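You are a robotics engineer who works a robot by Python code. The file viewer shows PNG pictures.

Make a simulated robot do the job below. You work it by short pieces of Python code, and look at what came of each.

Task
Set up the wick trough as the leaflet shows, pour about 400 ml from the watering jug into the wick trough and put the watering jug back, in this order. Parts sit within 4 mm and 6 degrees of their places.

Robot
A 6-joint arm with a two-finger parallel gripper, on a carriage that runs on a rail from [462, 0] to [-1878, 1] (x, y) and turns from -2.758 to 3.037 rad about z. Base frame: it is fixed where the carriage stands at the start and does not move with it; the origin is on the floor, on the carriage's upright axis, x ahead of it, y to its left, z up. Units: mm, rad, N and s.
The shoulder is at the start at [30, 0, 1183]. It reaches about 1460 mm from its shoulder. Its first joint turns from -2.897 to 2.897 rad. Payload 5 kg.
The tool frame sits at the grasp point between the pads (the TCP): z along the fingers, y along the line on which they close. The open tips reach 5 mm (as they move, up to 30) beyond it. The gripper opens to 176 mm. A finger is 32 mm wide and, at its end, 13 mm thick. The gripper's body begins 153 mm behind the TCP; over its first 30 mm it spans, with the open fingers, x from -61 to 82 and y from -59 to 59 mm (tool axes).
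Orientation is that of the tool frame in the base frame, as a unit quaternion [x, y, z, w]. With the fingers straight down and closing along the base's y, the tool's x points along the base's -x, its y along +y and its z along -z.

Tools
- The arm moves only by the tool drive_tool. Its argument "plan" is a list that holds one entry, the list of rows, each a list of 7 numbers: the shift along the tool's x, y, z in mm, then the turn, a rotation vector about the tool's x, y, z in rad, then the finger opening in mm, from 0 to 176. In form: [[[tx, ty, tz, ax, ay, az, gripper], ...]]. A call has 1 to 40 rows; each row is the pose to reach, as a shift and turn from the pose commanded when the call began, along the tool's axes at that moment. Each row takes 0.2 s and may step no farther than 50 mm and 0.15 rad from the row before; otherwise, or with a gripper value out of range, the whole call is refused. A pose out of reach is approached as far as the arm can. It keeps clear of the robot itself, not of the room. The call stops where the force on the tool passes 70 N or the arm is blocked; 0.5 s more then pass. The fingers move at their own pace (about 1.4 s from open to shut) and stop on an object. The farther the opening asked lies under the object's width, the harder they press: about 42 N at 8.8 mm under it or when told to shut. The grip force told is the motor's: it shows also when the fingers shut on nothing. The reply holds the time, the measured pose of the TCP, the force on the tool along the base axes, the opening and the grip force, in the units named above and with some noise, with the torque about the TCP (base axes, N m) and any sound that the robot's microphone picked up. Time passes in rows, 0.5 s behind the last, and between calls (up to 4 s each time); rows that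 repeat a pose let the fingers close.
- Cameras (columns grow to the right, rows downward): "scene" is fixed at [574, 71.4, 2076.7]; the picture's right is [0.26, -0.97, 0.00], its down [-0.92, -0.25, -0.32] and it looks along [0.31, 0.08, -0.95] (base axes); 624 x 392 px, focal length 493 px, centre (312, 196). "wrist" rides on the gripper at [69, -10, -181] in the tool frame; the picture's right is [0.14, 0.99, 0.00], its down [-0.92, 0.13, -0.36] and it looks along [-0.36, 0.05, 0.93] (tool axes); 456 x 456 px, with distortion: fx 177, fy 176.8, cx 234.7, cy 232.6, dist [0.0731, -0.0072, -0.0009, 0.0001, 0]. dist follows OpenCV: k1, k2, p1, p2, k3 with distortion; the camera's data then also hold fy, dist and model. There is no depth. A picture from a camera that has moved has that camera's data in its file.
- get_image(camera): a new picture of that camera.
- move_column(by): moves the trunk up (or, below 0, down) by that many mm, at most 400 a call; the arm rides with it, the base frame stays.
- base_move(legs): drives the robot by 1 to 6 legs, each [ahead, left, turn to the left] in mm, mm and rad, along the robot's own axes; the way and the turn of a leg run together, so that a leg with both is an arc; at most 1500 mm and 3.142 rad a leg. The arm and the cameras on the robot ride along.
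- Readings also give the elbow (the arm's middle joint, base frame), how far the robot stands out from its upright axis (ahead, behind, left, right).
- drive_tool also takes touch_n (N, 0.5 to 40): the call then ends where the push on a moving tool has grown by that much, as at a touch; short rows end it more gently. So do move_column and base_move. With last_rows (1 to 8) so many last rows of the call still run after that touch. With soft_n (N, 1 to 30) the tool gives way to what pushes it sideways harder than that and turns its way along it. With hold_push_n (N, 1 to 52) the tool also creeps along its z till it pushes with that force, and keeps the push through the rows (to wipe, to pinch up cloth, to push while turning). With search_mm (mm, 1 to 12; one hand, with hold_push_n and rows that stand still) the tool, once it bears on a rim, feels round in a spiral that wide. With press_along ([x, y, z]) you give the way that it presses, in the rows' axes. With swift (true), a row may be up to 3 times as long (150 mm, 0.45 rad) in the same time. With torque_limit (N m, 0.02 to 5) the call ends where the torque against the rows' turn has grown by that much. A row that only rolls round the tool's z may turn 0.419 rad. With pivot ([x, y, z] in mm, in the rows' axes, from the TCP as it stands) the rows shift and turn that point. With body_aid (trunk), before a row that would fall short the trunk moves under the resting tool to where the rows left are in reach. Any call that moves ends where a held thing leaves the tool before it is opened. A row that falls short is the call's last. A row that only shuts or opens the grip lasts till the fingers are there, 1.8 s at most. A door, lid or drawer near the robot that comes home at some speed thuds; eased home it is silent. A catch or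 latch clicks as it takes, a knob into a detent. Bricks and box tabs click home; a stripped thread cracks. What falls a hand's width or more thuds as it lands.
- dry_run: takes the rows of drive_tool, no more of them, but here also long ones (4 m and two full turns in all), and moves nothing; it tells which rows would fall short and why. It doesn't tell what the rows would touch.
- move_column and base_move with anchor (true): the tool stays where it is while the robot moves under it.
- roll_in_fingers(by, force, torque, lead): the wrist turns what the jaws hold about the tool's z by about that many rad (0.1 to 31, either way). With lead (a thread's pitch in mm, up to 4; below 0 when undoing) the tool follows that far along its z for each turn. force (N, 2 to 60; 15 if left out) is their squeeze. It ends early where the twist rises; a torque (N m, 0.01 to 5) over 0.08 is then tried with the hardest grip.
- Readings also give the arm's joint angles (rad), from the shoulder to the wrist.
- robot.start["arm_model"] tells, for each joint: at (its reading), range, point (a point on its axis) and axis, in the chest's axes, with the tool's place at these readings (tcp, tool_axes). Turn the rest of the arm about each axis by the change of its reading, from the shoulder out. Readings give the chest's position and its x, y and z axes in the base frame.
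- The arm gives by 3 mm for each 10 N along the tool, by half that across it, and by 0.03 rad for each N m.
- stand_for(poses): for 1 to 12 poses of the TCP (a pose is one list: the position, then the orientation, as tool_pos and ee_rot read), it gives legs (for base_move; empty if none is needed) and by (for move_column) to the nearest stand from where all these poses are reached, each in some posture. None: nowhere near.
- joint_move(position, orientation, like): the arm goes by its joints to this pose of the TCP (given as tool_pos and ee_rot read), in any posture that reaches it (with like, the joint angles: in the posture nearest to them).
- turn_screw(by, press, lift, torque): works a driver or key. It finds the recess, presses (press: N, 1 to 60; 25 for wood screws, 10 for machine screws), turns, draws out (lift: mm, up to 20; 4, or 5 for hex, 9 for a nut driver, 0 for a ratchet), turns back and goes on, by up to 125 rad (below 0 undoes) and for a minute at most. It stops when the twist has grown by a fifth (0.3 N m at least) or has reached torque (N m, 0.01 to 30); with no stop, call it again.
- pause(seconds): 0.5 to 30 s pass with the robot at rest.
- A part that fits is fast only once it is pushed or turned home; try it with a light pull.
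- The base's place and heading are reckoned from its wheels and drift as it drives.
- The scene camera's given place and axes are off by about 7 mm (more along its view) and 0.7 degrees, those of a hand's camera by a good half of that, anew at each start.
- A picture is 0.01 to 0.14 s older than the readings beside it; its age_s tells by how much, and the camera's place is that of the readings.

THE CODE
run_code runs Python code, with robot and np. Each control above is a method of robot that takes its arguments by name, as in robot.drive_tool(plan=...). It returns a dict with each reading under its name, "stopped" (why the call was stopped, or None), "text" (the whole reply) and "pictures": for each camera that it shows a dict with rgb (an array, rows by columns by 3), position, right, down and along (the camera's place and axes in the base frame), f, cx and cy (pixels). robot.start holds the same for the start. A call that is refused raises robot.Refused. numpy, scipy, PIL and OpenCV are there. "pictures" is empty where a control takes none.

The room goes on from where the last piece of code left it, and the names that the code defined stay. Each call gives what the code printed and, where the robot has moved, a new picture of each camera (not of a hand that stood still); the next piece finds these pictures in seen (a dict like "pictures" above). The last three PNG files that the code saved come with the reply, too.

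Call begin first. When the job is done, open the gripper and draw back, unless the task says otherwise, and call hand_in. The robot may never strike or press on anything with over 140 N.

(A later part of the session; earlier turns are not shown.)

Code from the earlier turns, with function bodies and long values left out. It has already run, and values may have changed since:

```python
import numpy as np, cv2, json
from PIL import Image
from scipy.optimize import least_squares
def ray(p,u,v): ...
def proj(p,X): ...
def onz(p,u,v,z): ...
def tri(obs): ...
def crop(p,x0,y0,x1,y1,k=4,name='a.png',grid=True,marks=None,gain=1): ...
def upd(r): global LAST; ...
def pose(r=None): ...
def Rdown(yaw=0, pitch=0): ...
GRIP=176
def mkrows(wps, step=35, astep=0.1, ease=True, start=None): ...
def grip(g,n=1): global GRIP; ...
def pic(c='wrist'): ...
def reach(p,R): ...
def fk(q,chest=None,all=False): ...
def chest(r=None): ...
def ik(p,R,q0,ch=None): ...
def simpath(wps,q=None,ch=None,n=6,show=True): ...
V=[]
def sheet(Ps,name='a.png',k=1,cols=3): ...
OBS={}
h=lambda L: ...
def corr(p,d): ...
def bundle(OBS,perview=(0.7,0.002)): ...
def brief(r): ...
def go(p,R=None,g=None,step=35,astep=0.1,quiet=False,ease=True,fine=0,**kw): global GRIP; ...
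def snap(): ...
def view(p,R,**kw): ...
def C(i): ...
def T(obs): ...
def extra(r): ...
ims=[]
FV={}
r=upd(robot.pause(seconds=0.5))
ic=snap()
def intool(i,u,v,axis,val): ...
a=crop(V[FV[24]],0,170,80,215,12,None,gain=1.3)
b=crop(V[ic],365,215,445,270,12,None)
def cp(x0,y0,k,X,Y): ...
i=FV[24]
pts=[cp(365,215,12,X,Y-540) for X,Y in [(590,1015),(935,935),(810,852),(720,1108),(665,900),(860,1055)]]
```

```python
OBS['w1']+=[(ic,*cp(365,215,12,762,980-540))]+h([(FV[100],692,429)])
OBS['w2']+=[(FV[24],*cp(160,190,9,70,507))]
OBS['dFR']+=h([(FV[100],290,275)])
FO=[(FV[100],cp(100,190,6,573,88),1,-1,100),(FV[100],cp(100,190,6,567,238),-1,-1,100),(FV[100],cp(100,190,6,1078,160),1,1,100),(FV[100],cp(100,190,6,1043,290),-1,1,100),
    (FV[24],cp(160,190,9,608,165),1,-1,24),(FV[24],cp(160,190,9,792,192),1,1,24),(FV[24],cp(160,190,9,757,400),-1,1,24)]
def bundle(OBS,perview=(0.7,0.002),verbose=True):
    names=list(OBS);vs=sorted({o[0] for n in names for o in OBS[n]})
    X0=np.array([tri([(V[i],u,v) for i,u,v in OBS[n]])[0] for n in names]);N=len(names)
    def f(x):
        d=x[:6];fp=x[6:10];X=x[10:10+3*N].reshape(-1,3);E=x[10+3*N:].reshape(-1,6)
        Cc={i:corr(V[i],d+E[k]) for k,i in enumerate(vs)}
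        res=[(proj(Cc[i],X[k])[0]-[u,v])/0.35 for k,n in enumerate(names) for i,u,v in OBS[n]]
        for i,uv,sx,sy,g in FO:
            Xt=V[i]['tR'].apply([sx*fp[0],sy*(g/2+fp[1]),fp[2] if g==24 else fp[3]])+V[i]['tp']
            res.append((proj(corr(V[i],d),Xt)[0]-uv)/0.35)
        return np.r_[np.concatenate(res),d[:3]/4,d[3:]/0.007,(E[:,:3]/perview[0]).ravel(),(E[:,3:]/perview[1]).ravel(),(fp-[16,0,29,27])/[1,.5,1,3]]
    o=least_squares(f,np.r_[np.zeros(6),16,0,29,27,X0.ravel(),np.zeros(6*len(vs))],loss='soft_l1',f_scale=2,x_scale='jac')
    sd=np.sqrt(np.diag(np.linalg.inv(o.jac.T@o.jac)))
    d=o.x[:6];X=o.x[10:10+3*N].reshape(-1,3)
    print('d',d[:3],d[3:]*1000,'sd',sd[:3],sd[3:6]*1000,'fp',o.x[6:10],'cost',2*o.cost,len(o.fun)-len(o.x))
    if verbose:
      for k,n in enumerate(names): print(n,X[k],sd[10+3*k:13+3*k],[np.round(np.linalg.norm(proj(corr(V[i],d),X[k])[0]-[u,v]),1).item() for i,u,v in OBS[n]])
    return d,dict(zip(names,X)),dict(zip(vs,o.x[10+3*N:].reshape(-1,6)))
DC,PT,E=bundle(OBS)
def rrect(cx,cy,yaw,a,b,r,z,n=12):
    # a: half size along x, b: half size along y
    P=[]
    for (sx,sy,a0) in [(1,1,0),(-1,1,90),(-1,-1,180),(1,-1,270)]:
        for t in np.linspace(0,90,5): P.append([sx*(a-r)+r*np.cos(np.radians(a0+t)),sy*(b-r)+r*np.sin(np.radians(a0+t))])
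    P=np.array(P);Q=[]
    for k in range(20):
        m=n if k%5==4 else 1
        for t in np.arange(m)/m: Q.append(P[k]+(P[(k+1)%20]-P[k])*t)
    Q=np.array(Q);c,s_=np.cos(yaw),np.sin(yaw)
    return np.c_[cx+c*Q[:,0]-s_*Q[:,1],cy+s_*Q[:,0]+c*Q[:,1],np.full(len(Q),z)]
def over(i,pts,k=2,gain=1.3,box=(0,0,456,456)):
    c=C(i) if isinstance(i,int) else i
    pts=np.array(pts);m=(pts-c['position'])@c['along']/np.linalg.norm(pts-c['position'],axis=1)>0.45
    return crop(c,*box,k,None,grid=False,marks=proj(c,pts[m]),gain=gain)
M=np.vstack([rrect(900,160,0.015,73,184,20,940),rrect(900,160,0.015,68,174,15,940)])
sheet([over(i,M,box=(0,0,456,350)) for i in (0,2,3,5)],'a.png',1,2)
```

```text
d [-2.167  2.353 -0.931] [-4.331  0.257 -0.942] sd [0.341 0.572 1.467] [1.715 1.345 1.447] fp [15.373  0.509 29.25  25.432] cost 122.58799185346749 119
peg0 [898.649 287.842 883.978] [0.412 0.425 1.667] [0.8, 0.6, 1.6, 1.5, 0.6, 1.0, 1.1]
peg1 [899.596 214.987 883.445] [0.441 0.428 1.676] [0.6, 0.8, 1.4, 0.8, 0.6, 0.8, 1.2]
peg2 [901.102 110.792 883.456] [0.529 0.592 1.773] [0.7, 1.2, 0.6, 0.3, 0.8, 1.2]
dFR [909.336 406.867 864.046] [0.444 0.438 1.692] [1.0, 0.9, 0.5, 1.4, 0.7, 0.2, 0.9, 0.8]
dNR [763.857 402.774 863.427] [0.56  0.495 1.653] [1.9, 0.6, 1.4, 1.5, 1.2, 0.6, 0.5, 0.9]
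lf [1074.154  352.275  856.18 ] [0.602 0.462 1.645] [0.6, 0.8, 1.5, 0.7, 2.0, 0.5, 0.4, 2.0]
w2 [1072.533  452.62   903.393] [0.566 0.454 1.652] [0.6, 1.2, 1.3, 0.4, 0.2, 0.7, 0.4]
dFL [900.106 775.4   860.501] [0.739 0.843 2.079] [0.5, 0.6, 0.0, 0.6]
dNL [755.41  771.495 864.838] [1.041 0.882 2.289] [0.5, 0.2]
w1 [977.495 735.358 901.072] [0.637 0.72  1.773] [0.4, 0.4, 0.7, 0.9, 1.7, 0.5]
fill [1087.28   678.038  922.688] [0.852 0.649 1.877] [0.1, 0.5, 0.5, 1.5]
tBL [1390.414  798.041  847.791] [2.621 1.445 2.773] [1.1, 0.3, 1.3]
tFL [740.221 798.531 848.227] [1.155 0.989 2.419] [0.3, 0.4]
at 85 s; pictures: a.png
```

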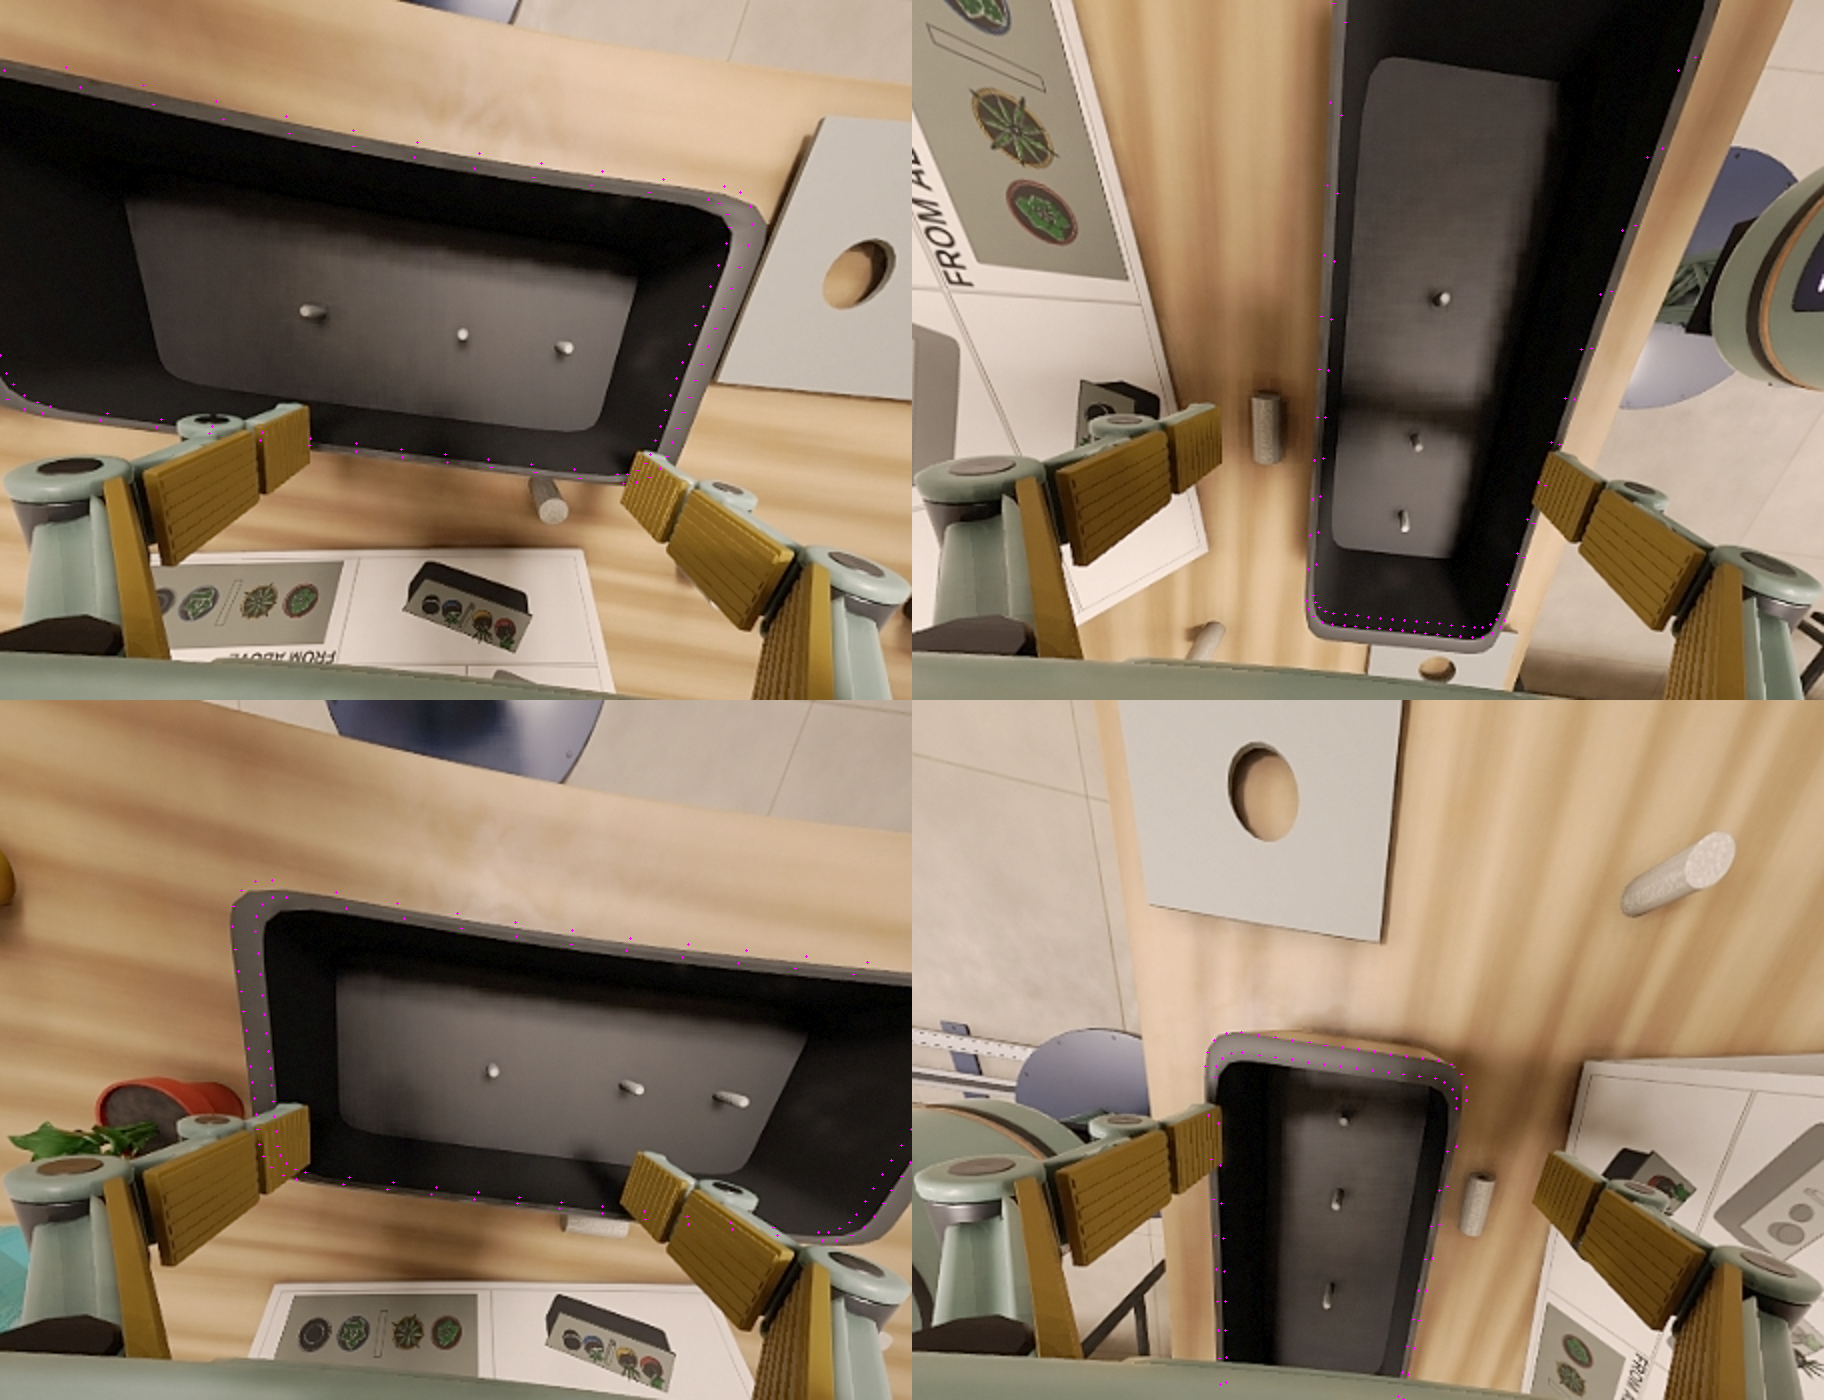

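```python
from scipy.ndimage import map_coordinates, gaussian_filter
def gmask(op):
    m=np.ones((456,456),np.uint8)
    cv2.fillPoly(m,[np.array([(0,320),(110,324),(300,340),(456,364),(456,456),(0,456)])],0)
    if op>150:
        cv2.fillPoly(m,[np.array([(0,222),(85,204),(160,197),(160,238),(88,290),(92,335),(0,335)])],0)
        cv2.fillPoly(m,[np.array([(315,220),(382,238),(456,275),(456,380),(370,365),(372,322),(305,254)])],0)
    else:
        w=op*0.45
        cv2.fillPoly(m,[np.array([(205-w,200),(238-w*.8,200),(236-w,280),(200-w,345),(110-w*.7,335),(192-w*1.5,232)]).astype(int)],0)
        cv2.fillPoly(m,[np.array([(236+w*.8,203+w*.1),(270+w,212+w*.2),(288+w*1.5,243),(370+w*.7,360),(270+w,350),(236+w,280)]).astype(int)],0)
    return m
def fitedges(model,x0,views,free=None,pol=None,rads=(6,4,3,2,2),chan=None,minG=2,masks=None,cams=None,verbose=True):
    # model(x)-> list of closed polylines (3D). pol[k]=+1: brighter outside, -1: darker outside, 0 any
    x=np.array(x0,float);free=list(range(len(x))) if free is None else free
    cams=cams or {i:C(i) for i in views}
    G={i:gaussian_filter((chan(cams[i]['rgb'].astype(float)) if chan else 16*np.sqrt(cams[i]['rgb'].astype(float).mean(2))),0.6) for i in views}
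    Mk={i:(masks[i] if masks and i in masks else gmask(cams[i]['open'])) for i in views}
    for rad in rads:
        meas=[]
        for i in views:
            c=cams[i];H,W=G[i].shape
            for k,L in enumerate(model(x)):
                cen=L.mean(0);t=np.roll(L,-1,0)-np.roll(L,1,0);t/=np.linalg.norm(t,axis=1)[:,None]
                uv=proj(c,L);tt=proj(c,L+t*0.5)-uv;tt/=np.linalg.norm(tt,axis=1)[:,None];nn=np.c_[tt[:,1],-tt[:,0]]
                out=(cen-L);out-=t*(out*t).sum(1)[:,None];out/=np.linalg.norm(out,axis=1)[:,None]
                nn*=-np.sign(((proj(c,L+out*.5)-uv)*nn).sum(1))[:,None]
                fr=(L-c['position'])@c['along']/np.linalg.norm(L-c['position'],axis=1)>0.5
                for j in np.where(fr&(uv[:,0]>rad+2)&(uv[:,0]<W-rad-3)&(uv[:,1]>rad+2)&(uv[:,1]<H-rad-3))[0]:
                    if not Mk[i][int(uv[j,1]),int(uv[j,0])]: continue
                    ss=np.arange(-rad,rad+.01,.1);pp=uv[j]+ss[:,None]*nn[j]
                    g=map_coordinates(G[i],(pp+.6*nn[j]).T[::-1],order=1)-map_coordinates(G[i],(pp-.6*nn[j]).T[::-1],order=1)
                    g=np.abs(g) if not pol or pol[k]==0 else g*pol[k]
                    m=g.argmax()
                    if g[m]>minG and 0<m<len(ss)-1:
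                        w=np.clip(g-0.7*g[m],0,None)*(np.abs(ss-ss[m])<1.2)
                        meas.append((i,k,j,uv[j]+(w@ss/w.sum())*nn[j],nn[j]))
        def f(y):
            xx=x.copy();xx[free]=y;Ls=model(xx);UV={(i,k):proj(cams[i],L) for i in views for k,L in enumerate(Ls)}
            return np.array([(UV[i,k][j]-p)@n for i,k,j,p,n in meas])
        o=least_squares(f,x[free],loss='cauchy',f_scale=0.7,x_scale='jac');x[free]=o.x
    if verbose: print('fit',x,'n',len(meas),'med|res|',np.median(np.abs(o.fun)).round(2))
    return x
mtr=lambda x:[rrect(x[0],x[1],x[2],x[4],x[5],x[6],x[3],20),rrect(x[0],x[1],x[2],x[7],x[8],x[9],x[3],20)]
xi=fitedges(lambda x:mtr(x)[1:],[900,162,.015,952,67,178,18,62,166,14],[0,1,2,3,4,5,6],free=[0,1,2,3,7,8,9],pol=[1],rads=(5,4,3,2,2))
TR=fitedges(mtr,[*xi[:4],xi[7]+5,xi[8]+12,18,*xi[7:]],[0,1,2,3,4,5,6],pol=[1,1],rads=(2,2,2))
M=np.vstack(mtr(TR))
sheet([over(i,M,box=(0,0,456,350)) for i in (0,2,3,5)],'a.png',1,2)
```

```text
Traceback (most recent call last):
  File "code22", line 46, in <module>
    xi=fitedges(lambda x:mtr(x)[1:],[900,162,.015,952,67,178,18,62,166,14],[0,1,2,3,4,5,6],free=[0,1,2,3,7,8,9],pol=[1],rads=(5,4,3,2,2))
  File "code22", line 19, in fitedges
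    Mk={i:(masks[i] if masks and i in masks else gmask(cams[i]['open'])) for i in views}
                                                       ~~~~~~~^^^^^^^^
KeyError: 'open'
at 85 s; pictures: none, as the robot has not moved
```

```python
for P in V: P.setdefault('open',176)
xi=fitedges(lambda x:mtr(x)[1:],[900,162,.015,952,67,178,18,62,166,14],[0,1,2,3,4,5,6],free=[0,1,2,3,7,8,9],pol=[1],rads=(5,4,3,2,2))
TR=fitedges(mtr,[*xi[:4],xi[7]+5,xi[8]+12,18,*xi[7:]],[0,1,2,3,4,5,6],pol=[1,1],rads=(2,2,2))
M=np.vstack(mtr(TR))
sheet([over(i,M,box=(0,0,456,350)) for i in (0,2,3,5)],'a.png',1,2)
```

```text
fit [901.    162.564   0.014 950.008  67.    178.     18.     64.962 169.242  21.734] n 345 med|res| 0.41
fit [900.874 162.72    0.012 950.391  69.645 182.362  22.199  64.793 169.099  21.382] n 633 med|res| 0.42
at 85 s; pictures: a.png
```

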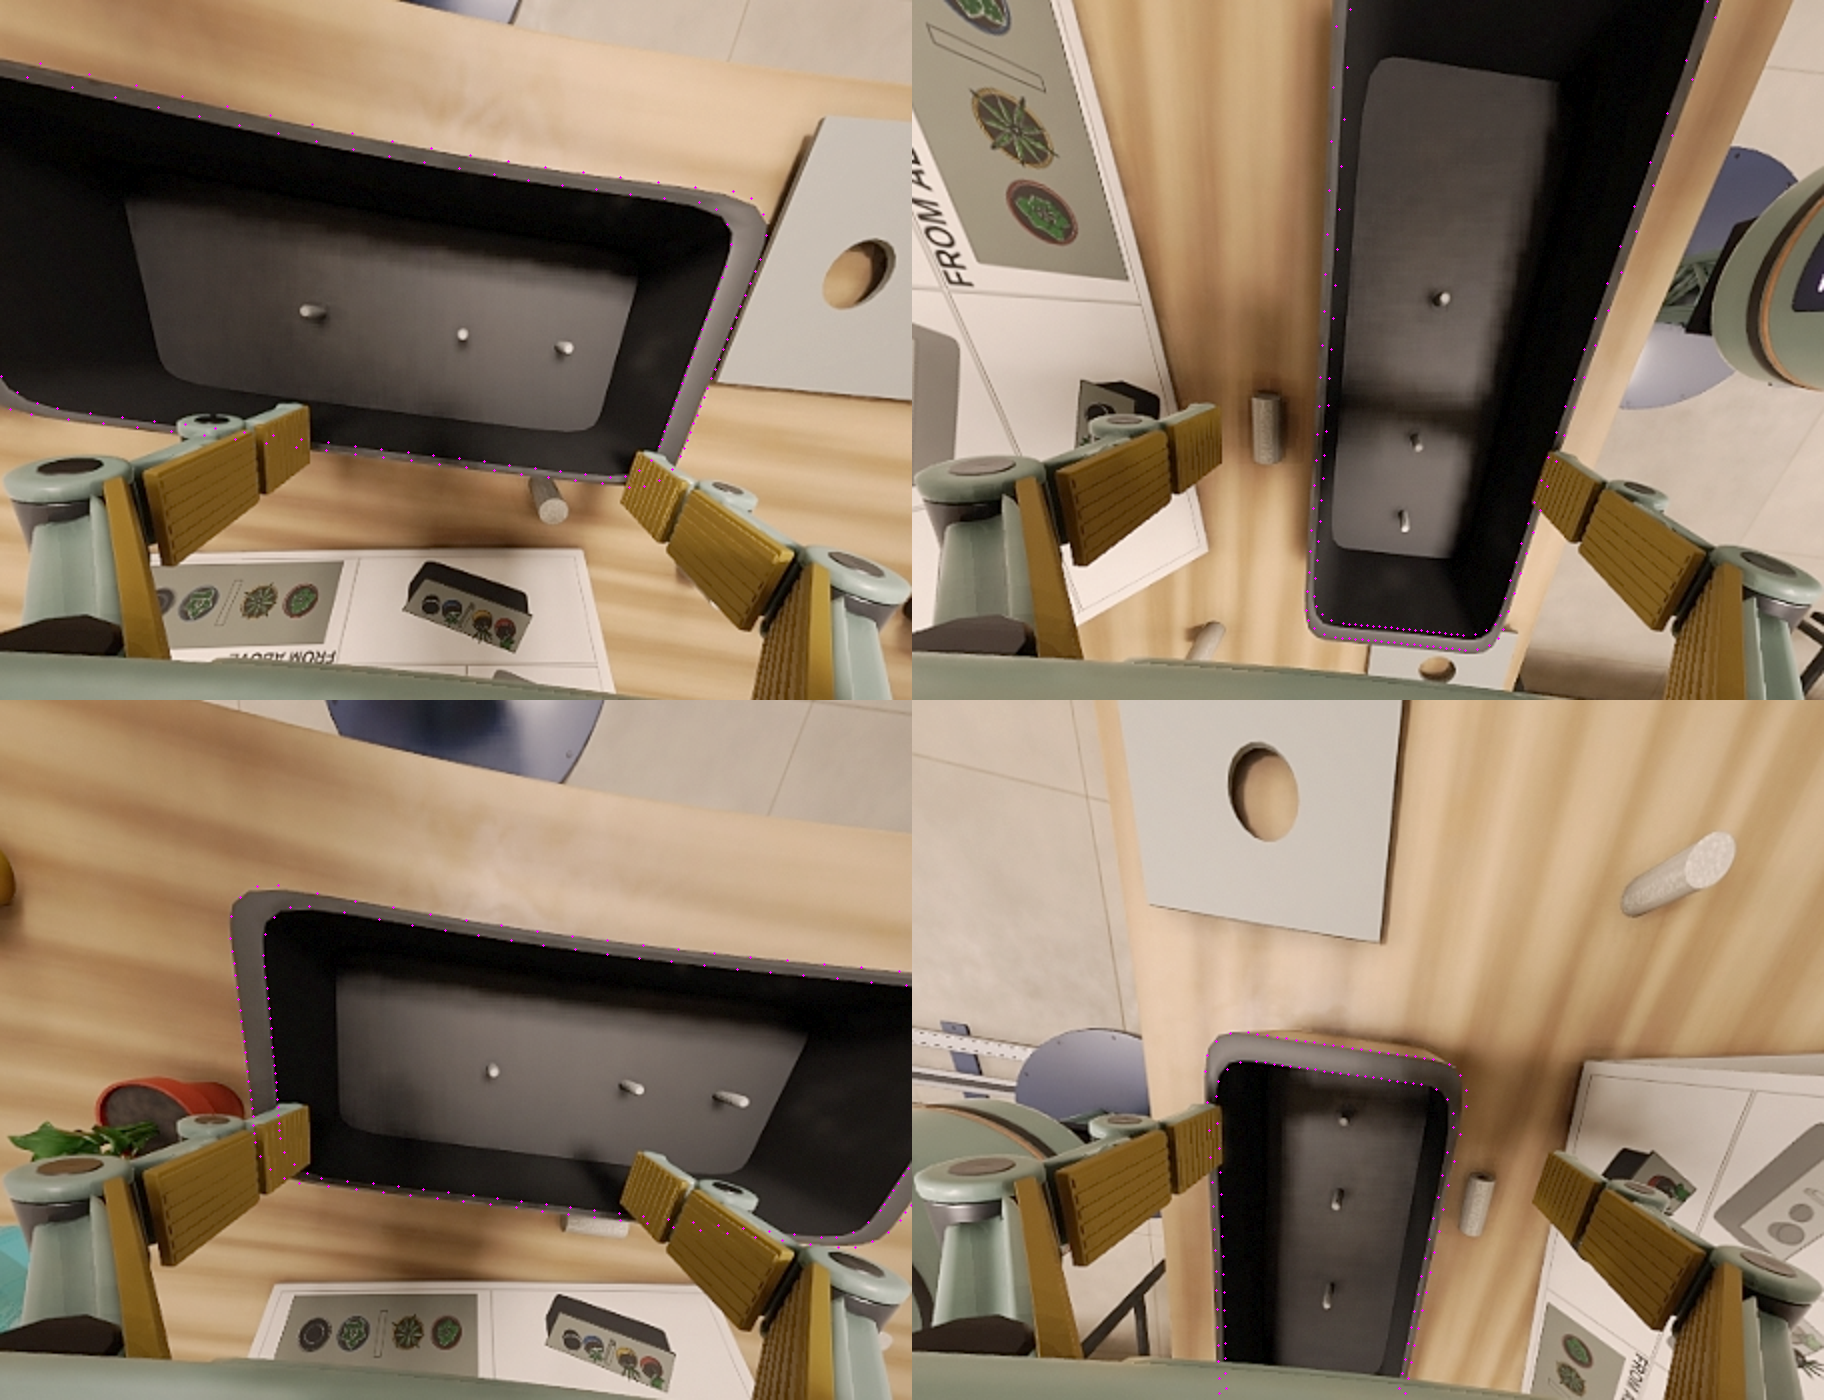

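```python
ZT=847.0
def circ(cx,cy,z,r,n=36):
    t=np.arange(n)*2*np.pi/n;return np.c_[cx+r*np.cos(t),cy+r*np.sin(t),np.full(n,z)]
blue=lambda im:im[...,2]
def wicktop(views,xy,z=902,freez=False):
    return fitedges(lambda x:[circ(*x)],[xy[0],xy[1],z,11.4],views,free=[0,1,2,3] if freez else [0,1,3],pol=[-1],rads=(4,3,2,2),chan=blue)
R90=Rdown(90)
simpath([([1072,470,1000],R90),([1072.5,452.6,901],R90)])
go([1060,480,1000],R90,g=60)
i=view([1072.5,452.6,945],R90,fine=2)
x=wicktop([i],PT['w2'])
Image.fromarray(over(i,circ(*x),8,1,(170,150,310,290))).save('a.png')
```

```text
[1072.  470. 1000.] q [-0.58   0.664  1.446 -0.     1.031 -0.996] err 0.0 margin 0.98 min|q5| 1.01
[1072.5  452.6  901. ] q [-0.563  0.731  1.548 -0.     0.862 -1.013] err 0.0 margin 1.00 min|q5| 0.86
t 88.6 pos [1061.2, 478.2, 999.6] q [0.709, -0.706, 0.0, 0.001] F [0.2, 0.6, -0.3] T [0.01, 0.02, -0.01] open 60.0 gf 0.1 stop None
view 16 [1072.7  452.2  944.7]
fit [1075.036  453.577  902.       9.528] n 31 med|res| 0.15
at 91 s; pictures: scene, wrist, a.png
```

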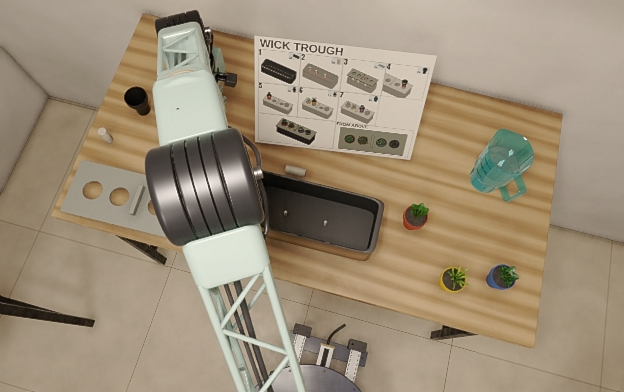

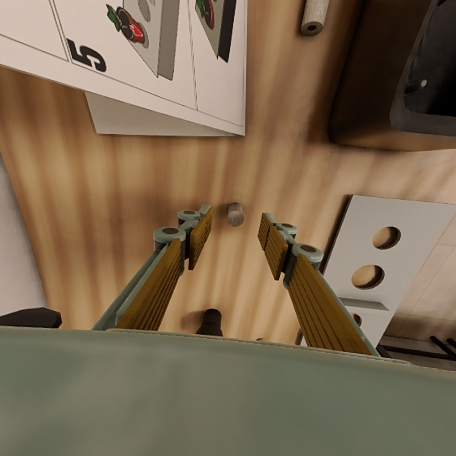

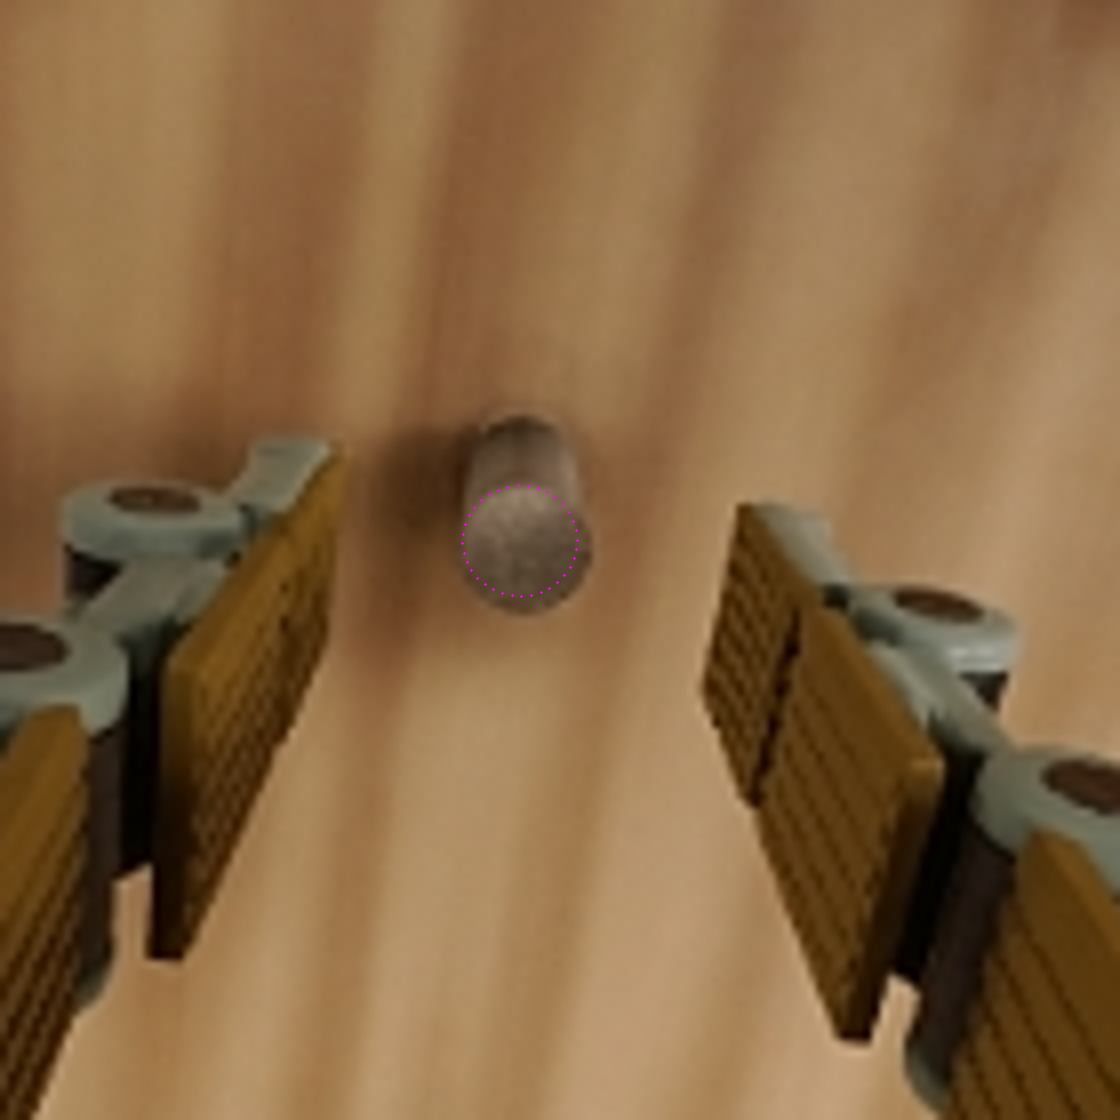

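```python
sat=lambda im:200*(im[...,0]-im[...,2])/(im[...,0]+im[...,2]+10)
print(onz(C(i),235.4,218.1,902))
def wicktop(views,xy,z=902,freez=False,**k):
    return fitedges(lambda x:[circ(*x)],[xy[0],xy[1],z,11.2],views,free=[0,1,2,3] if freez else [0,1],pol=[1],rads=(2.5,2,2),chan=sat,**k)
x=wicktop([i],onz(C(i),235.4,218.1,902))
i2=view([x[0],x[1],903],R90,g=44,fine=2,step=15)
x2=wicktop([i2],x)
sheet([over(i,circ(*x),10,1.2,(200,180,275,260)),over(i2,circ(*x2),10,1.2,(200,180,275,260))],'a.png',1,2)
```

```text
[1073.681  454.58   902.   ]
fit [1074.312  452.73   902.      11.2  ] n 34 med|res| 0.44
view 17 [1074.5  452.   902.9]
fit [1074.082  452.698  902.      11.2  ] n 30 med|res| 0.6
at 95 s; pictures: scene, wrist, a.png
```

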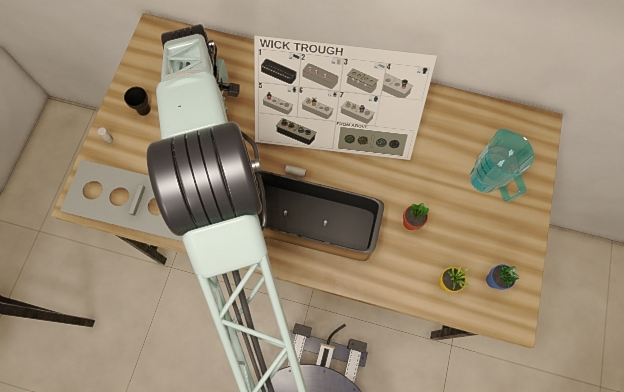

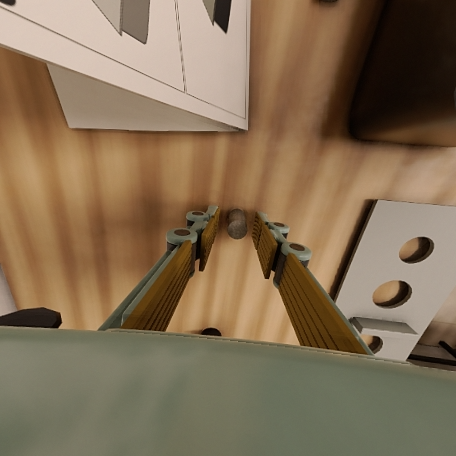

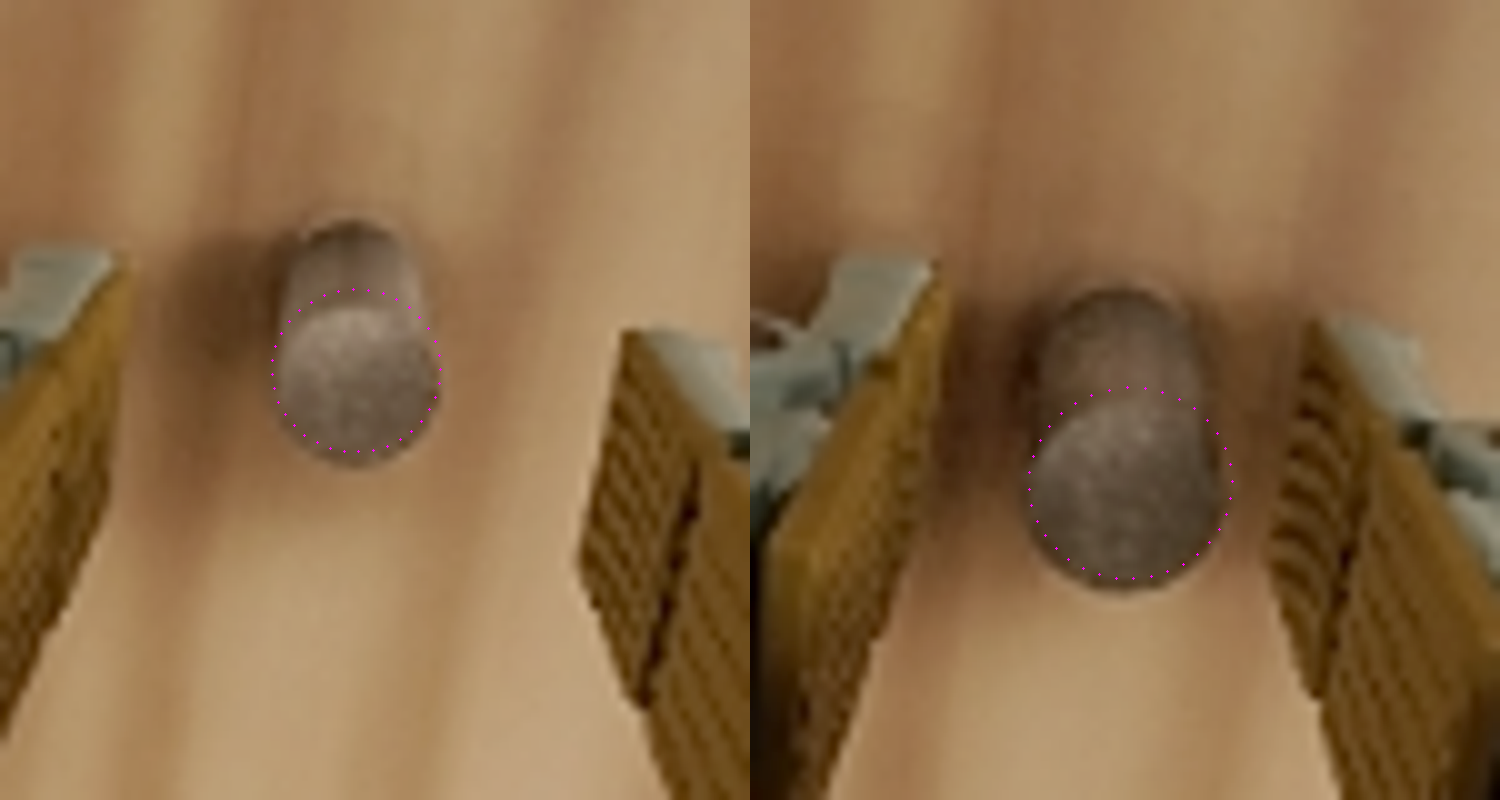

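```python
print(onz(C(i2),236.9,229.2,902),onz(C(i2),236.7,208.2,847),onz(C(i2),236.9,238.6,902),onz(C(i),235,201.5,847))
go([1074.3,453.8,902],R90,fine=1)
grip(18,3)
i3=snap()
crop(V[i3],200,180,275,260,10,'a.png',gain=1.2)
```

```text
[1074.615  454.149  902.   ] [1075.517  443.821  847.   ] [1073.038  465.363  902.   ] [1075.434  443.79   847.   ]
t 95.8 pos [1073.5, 453.4, 902.0] q [0.708, -0.706, -0.003, 0.0] F [0.0, 0.2, 0.2] T [0.05, 0.04, 0.01] open 43.6 gf 0.1 stop None
t 96.7 pos [1073.6, 453.4, 902.0] q [0.708, -0.706, -0.003, 0.0] F [0.8, -0.9, -0.4] T [-0.02, -0.03, -0.01] open 22.1 gf 15.0 stop None
at 97 s; pictures: scene, wrist, a.png
```

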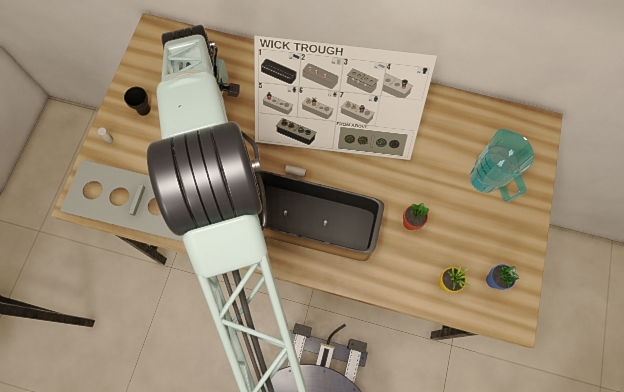

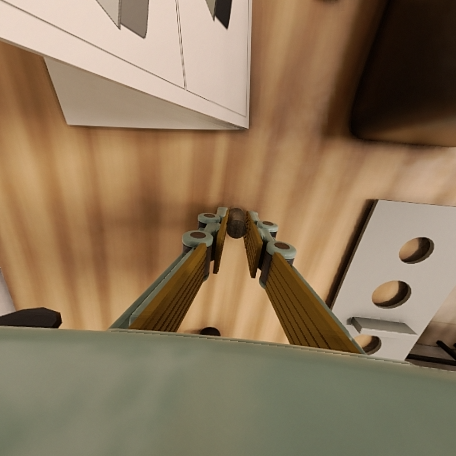

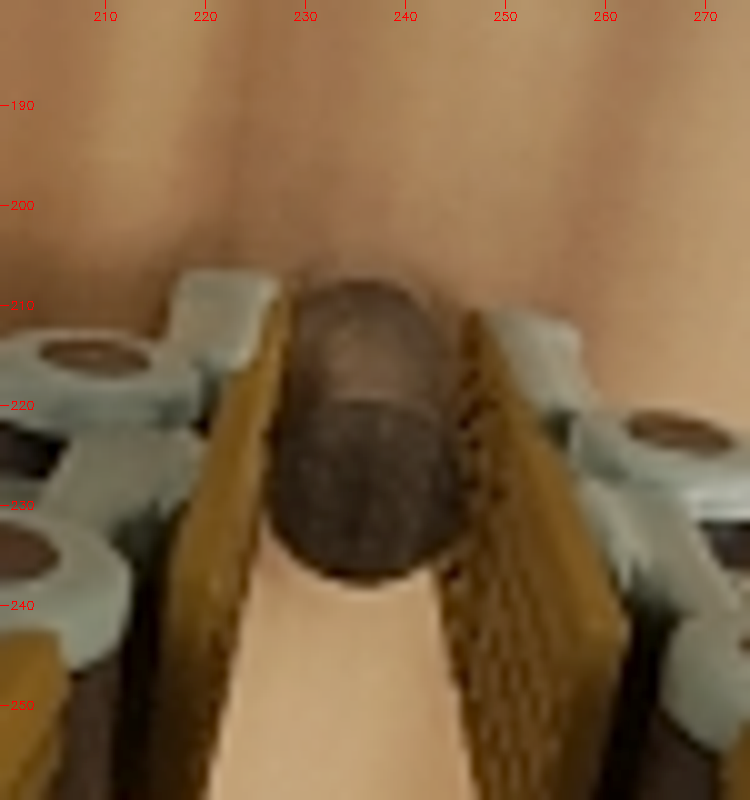

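```python
go([1073.6,453.4,1040],R90,step=25)
go([898.6,300,1040],R90)
ia=view([898.6,312,990],R90,fine=1,step=20)
ib=view([898.6,296,955],R90,fine=2,step=15)
sheet([over(k,np.vstack([circ(*PT['peg%d'%j],3.3,10) for j in range(3)]),7,1.6,(180,100,300,250)) for k in (ia,ib)],'a.png',1,2)
```

```text
t 99.2 pos [1072.5, 455.3, 1039.9] q [0.708, -0.706, 0.002, 0.0] F [0.8, -0.5, 0.5] T [0.0, -0.01, -0.01] open 22.1 gf 14.7 stop None
t 101.5 pos [898.3, 299.1, 1039.9] q [-0.705, 0.709, 0.0, 0.0] F [-0.9, -0.2, 0.2] T [0.01, 0.04, -0.04] open 22.1 gf 15.0 stop None
view 19 [899.2 312.  990. ]
view 20 [897.2 295.  955.3]
at 107 s; pictures: scene, wrist, a.png
```

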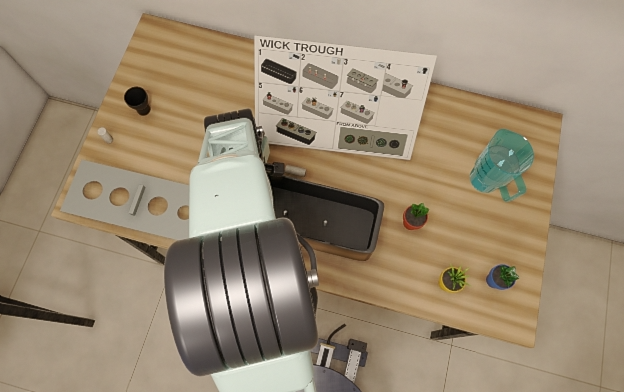

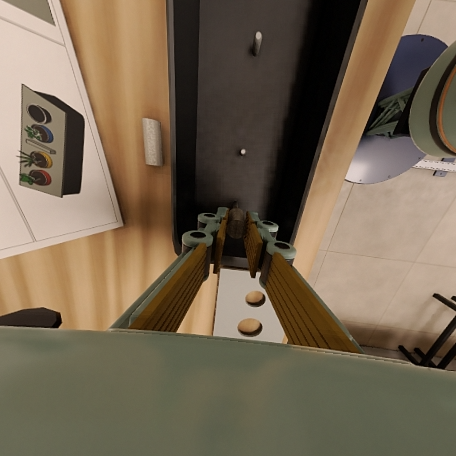

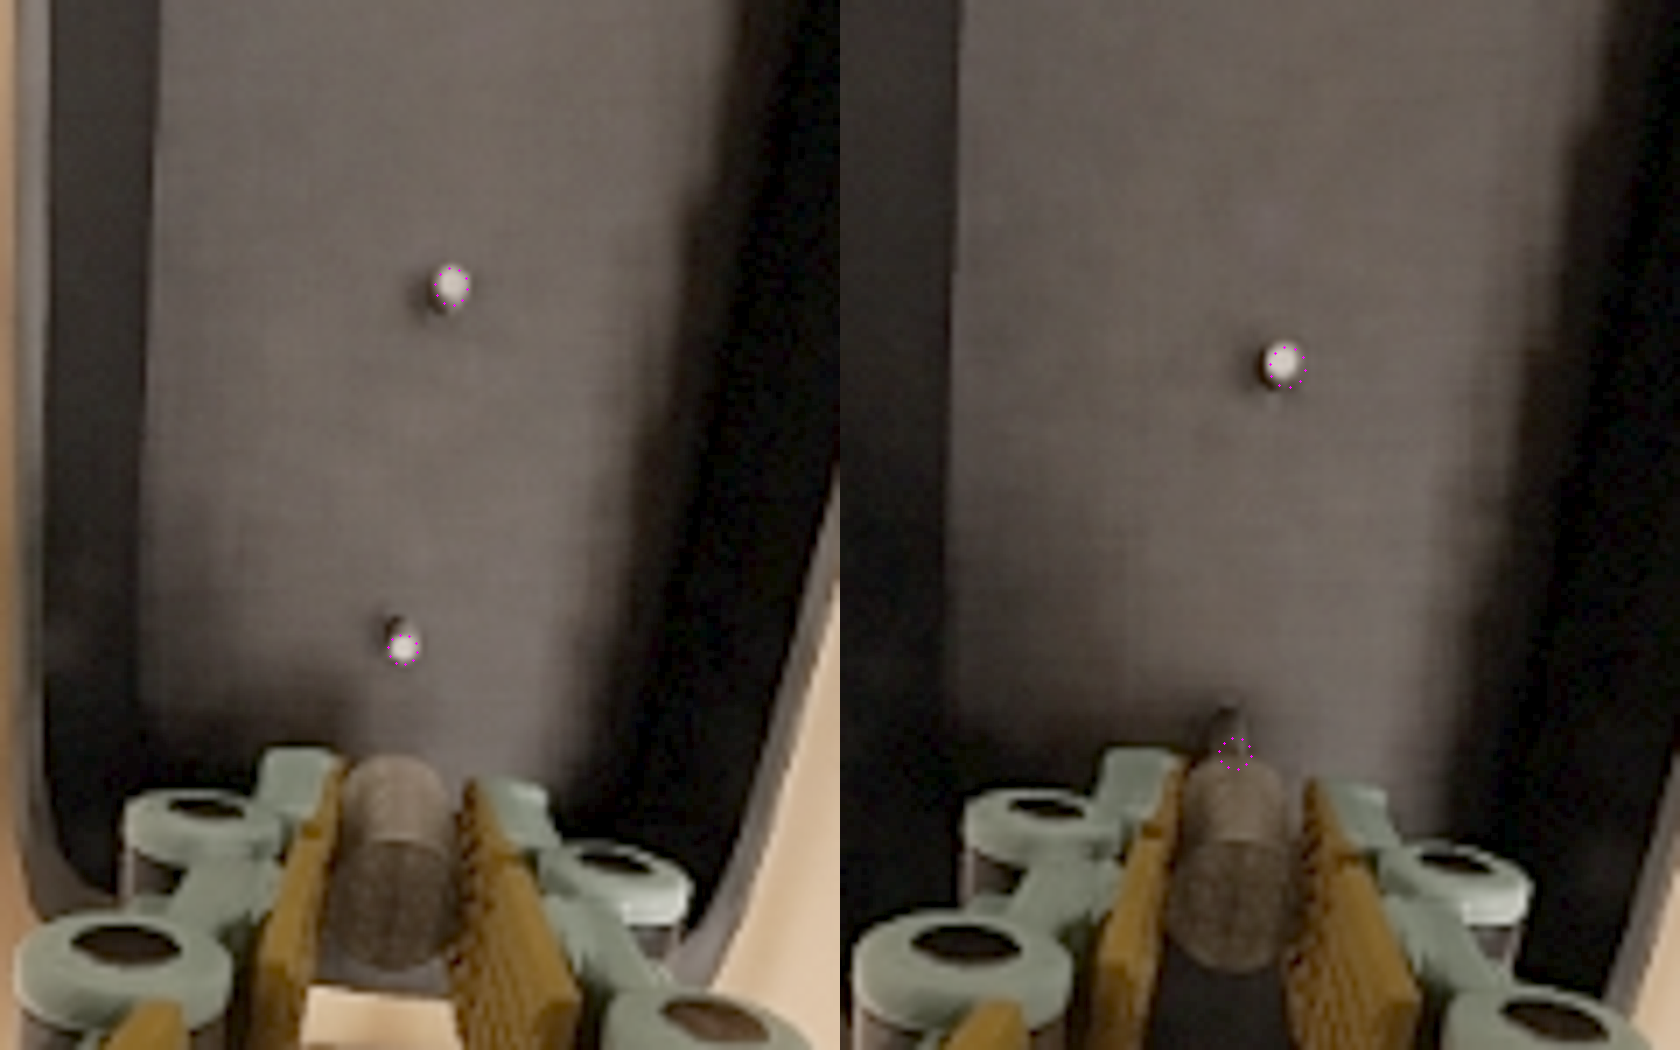

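```python
go([898.9,286.8,945],R90,fine=2)
r=go([898.9,286.8,900],R90,step=2.5,ease=False,touch_n=4)
r=upd(robot.pause(seconds=0.6));brief(r)
i=snap();crop(V[i],180,160,300,280,8,'a.png',gain=1.6)
```

```text
t 108.4 pos [897.3, 287.5, 943.7] q [-0.705, 0.709, 0.002, -0.002] F [-0.3, 0.2, -0.3] T [-0.01, 0.02, 0.01] open 22.1 gf 14.6 stop None
t 111.8 pos [899.3, 288.2, 912.9] q [-0.705, 0.71, 0.001, 0.003] F [-1.5, 3.5, -0.6] T [0.09, 0.07, 0.01] open 21.5 gf 14.8 stop stopped in row 15: the force on the tool changed by as much as was asked; the commanded pose now lies on the row's line, as far along as the tool got
    stopped in row 15: the force on the tool changed by as much as was asked; the commanded pose now lies on the row's line, as far along as the tool got
t 112.4 pos [899.3, 288.2, 913.0] q [-0.705, 0.71, 0.001, 0.004] F [-1.0, 3.5, -0.9] T [0.14, 0.02, -0.01] open 21.5 gf 14.0 stop None
at 113 s; pictures: scene, wrist, a.png
```

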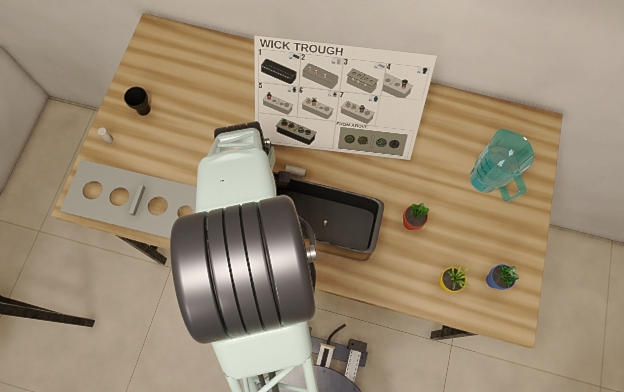

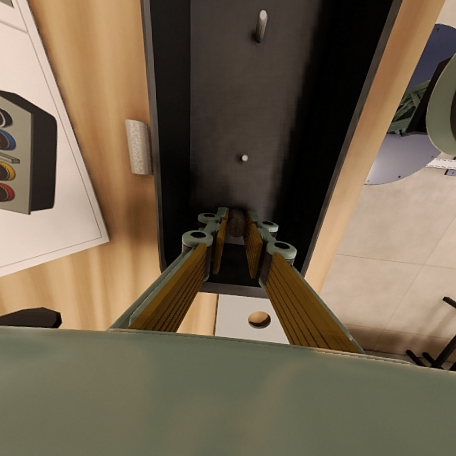

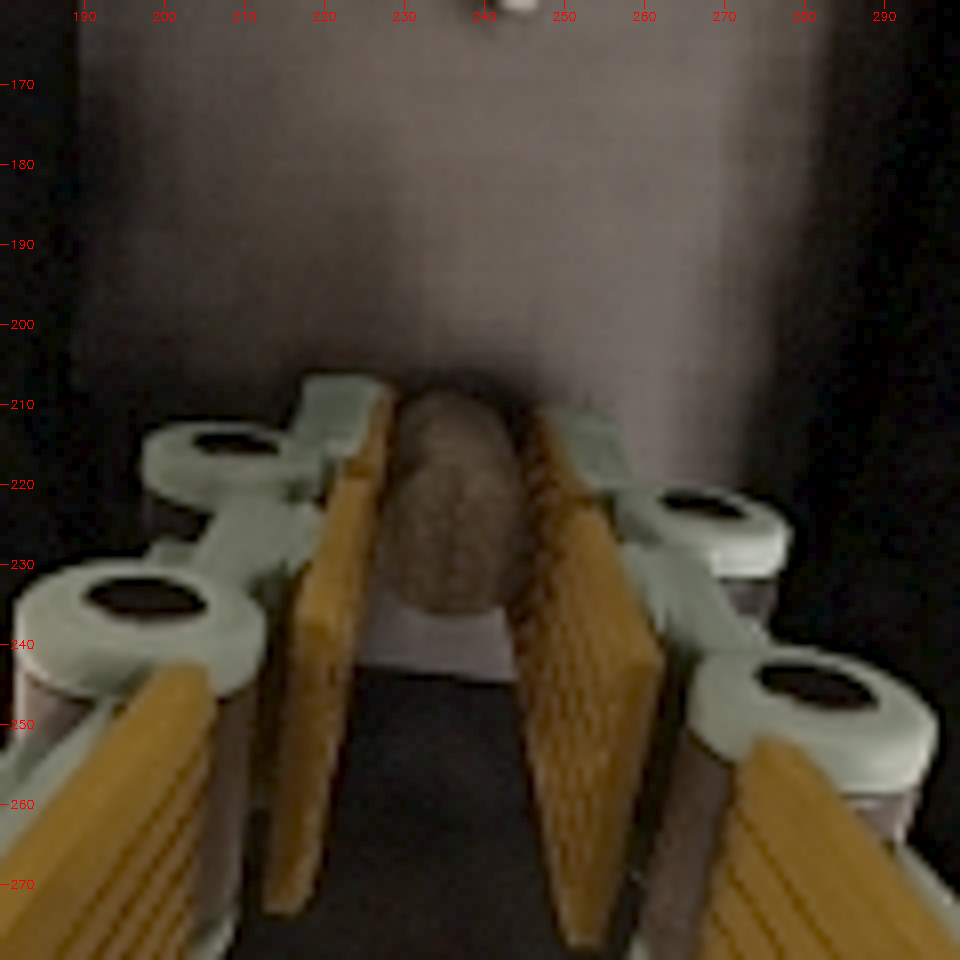

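```python
def rel(d,n=1,g=None,**kw):
    global GRIP
    if g is not None: GRIP=g
    R=pose()[1];dt=R.inv().apply(d)
    r=upd(robot.drive_tool(plan=[[[*map(float,dt*(k+1)/n),0,0,0,GRIP] for k in range(n)]],**kw));brief(r);return r
def force(t=0.8):
    r=upd(robot.pause(seconds=t));print('pause',r['tool_pos'],'F',r['contact_force'],'T',r['ft_torque'],r.get('mean force'),extra(r));return np.array(r.get('mean force',r['contact_force']))
rel([-0.4,1.6,0]);force()
rel([0,0,-10],n=8,touch_n=5);force()
```

```text
t 113.2 pos [899.5, 288.5, 913.3] q [-0.706, 0.708, 0.0, 0.0] F [-1.4, -1.3, -0.6] T [-0.13, 0.11, 0.03] open 21.5 gf 15.1 stop None
pause [898.9, 287.9, 914.3] F [-0.7, -1.7, -1.2] T [-0.07, 0.09, 0.03] [-2.02, -1.97, -1.28] []
t 116.0 pos [898.4, 288.2, 907.2] q [-0.705, 0.71, 0.0, 0.003] F [0.7, -0.2, -0.1] T [0.04, 0.0, 0.01] open 21.5 gf 14.6 stop stopped in row 7: the force on the tool changed by as much as was asked; the commanded pose now lies on the row's line, as far along as the tool got
    stopped in row 7: the force on the tool changed by as much as was asked; the commanded pose now lies on the row's line, as far along as the tool got
pause [898.5, 288.3, 907.1] F [-0.7, -0.7, 1.2] T [-0.03, -0.01, 0.01] [-0.07, -0.07, 0.24] []
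at 117 s; pictures: scene, wrist
```

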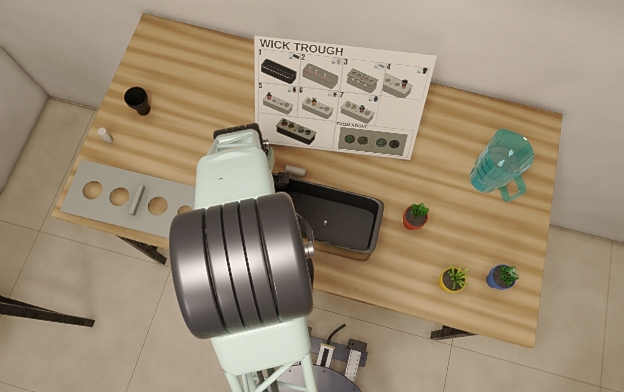

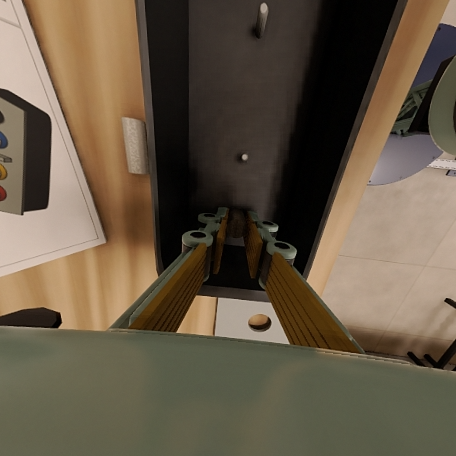

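```python
rel([0,0,-2.5],n=2);force()
rel([0,0,1.5]);
grip(34,2)
p,_=pose()
go([p[0],p[1],1000],R90,step=20)
i=snap();Image.fromarray(over(i,circ(*PT['peg0'][:2],907,11.2),8,1.6,(180,120,300,240))).save('a.png')
```

```text
t 117.2 pos [898.5, 288.3, 907.0] q [-0.705, 0.71, 0.0, 0.002] F [-1.2, 1.4, 5.9] T [-0.06, 0.04, 0.0] open 21.5 gf 14.4 stop None
pause [898.6, 288.4, 907.0] F [-0.2, 0.5, 4.8] T [0.0, 0.01, 0.0] [-0.4, 0.03, 5.35] []
t 118.4 pos [898.6, 288.4, 907.0] q [-0.705, 0.71, 0.0, 0.002] F [-0.3, -1.8, 1.5] T [-0.07, 0.03, -0.02] open 21.5 gf 14.2 stop None
t 119.4 pos [899.3, 288.1, 907.4] q [0.707, -0.707, 0.001, -0.002] F [0.4, -0.1, -0.3] T [0.01, -0.02, 0.01] open 34.0 gf 0.2 stop None
t 121.2 pos [898.5, 289.3, 997.9] q [0.707, -0.707, 0.0, -0.001] F [-0.2, -1.3, 0.3] T [0.02, -0.01, -0.01] open 34.0 gf 0.0 stop None
at 122 s; pictures: scene, wrist, a.png
```

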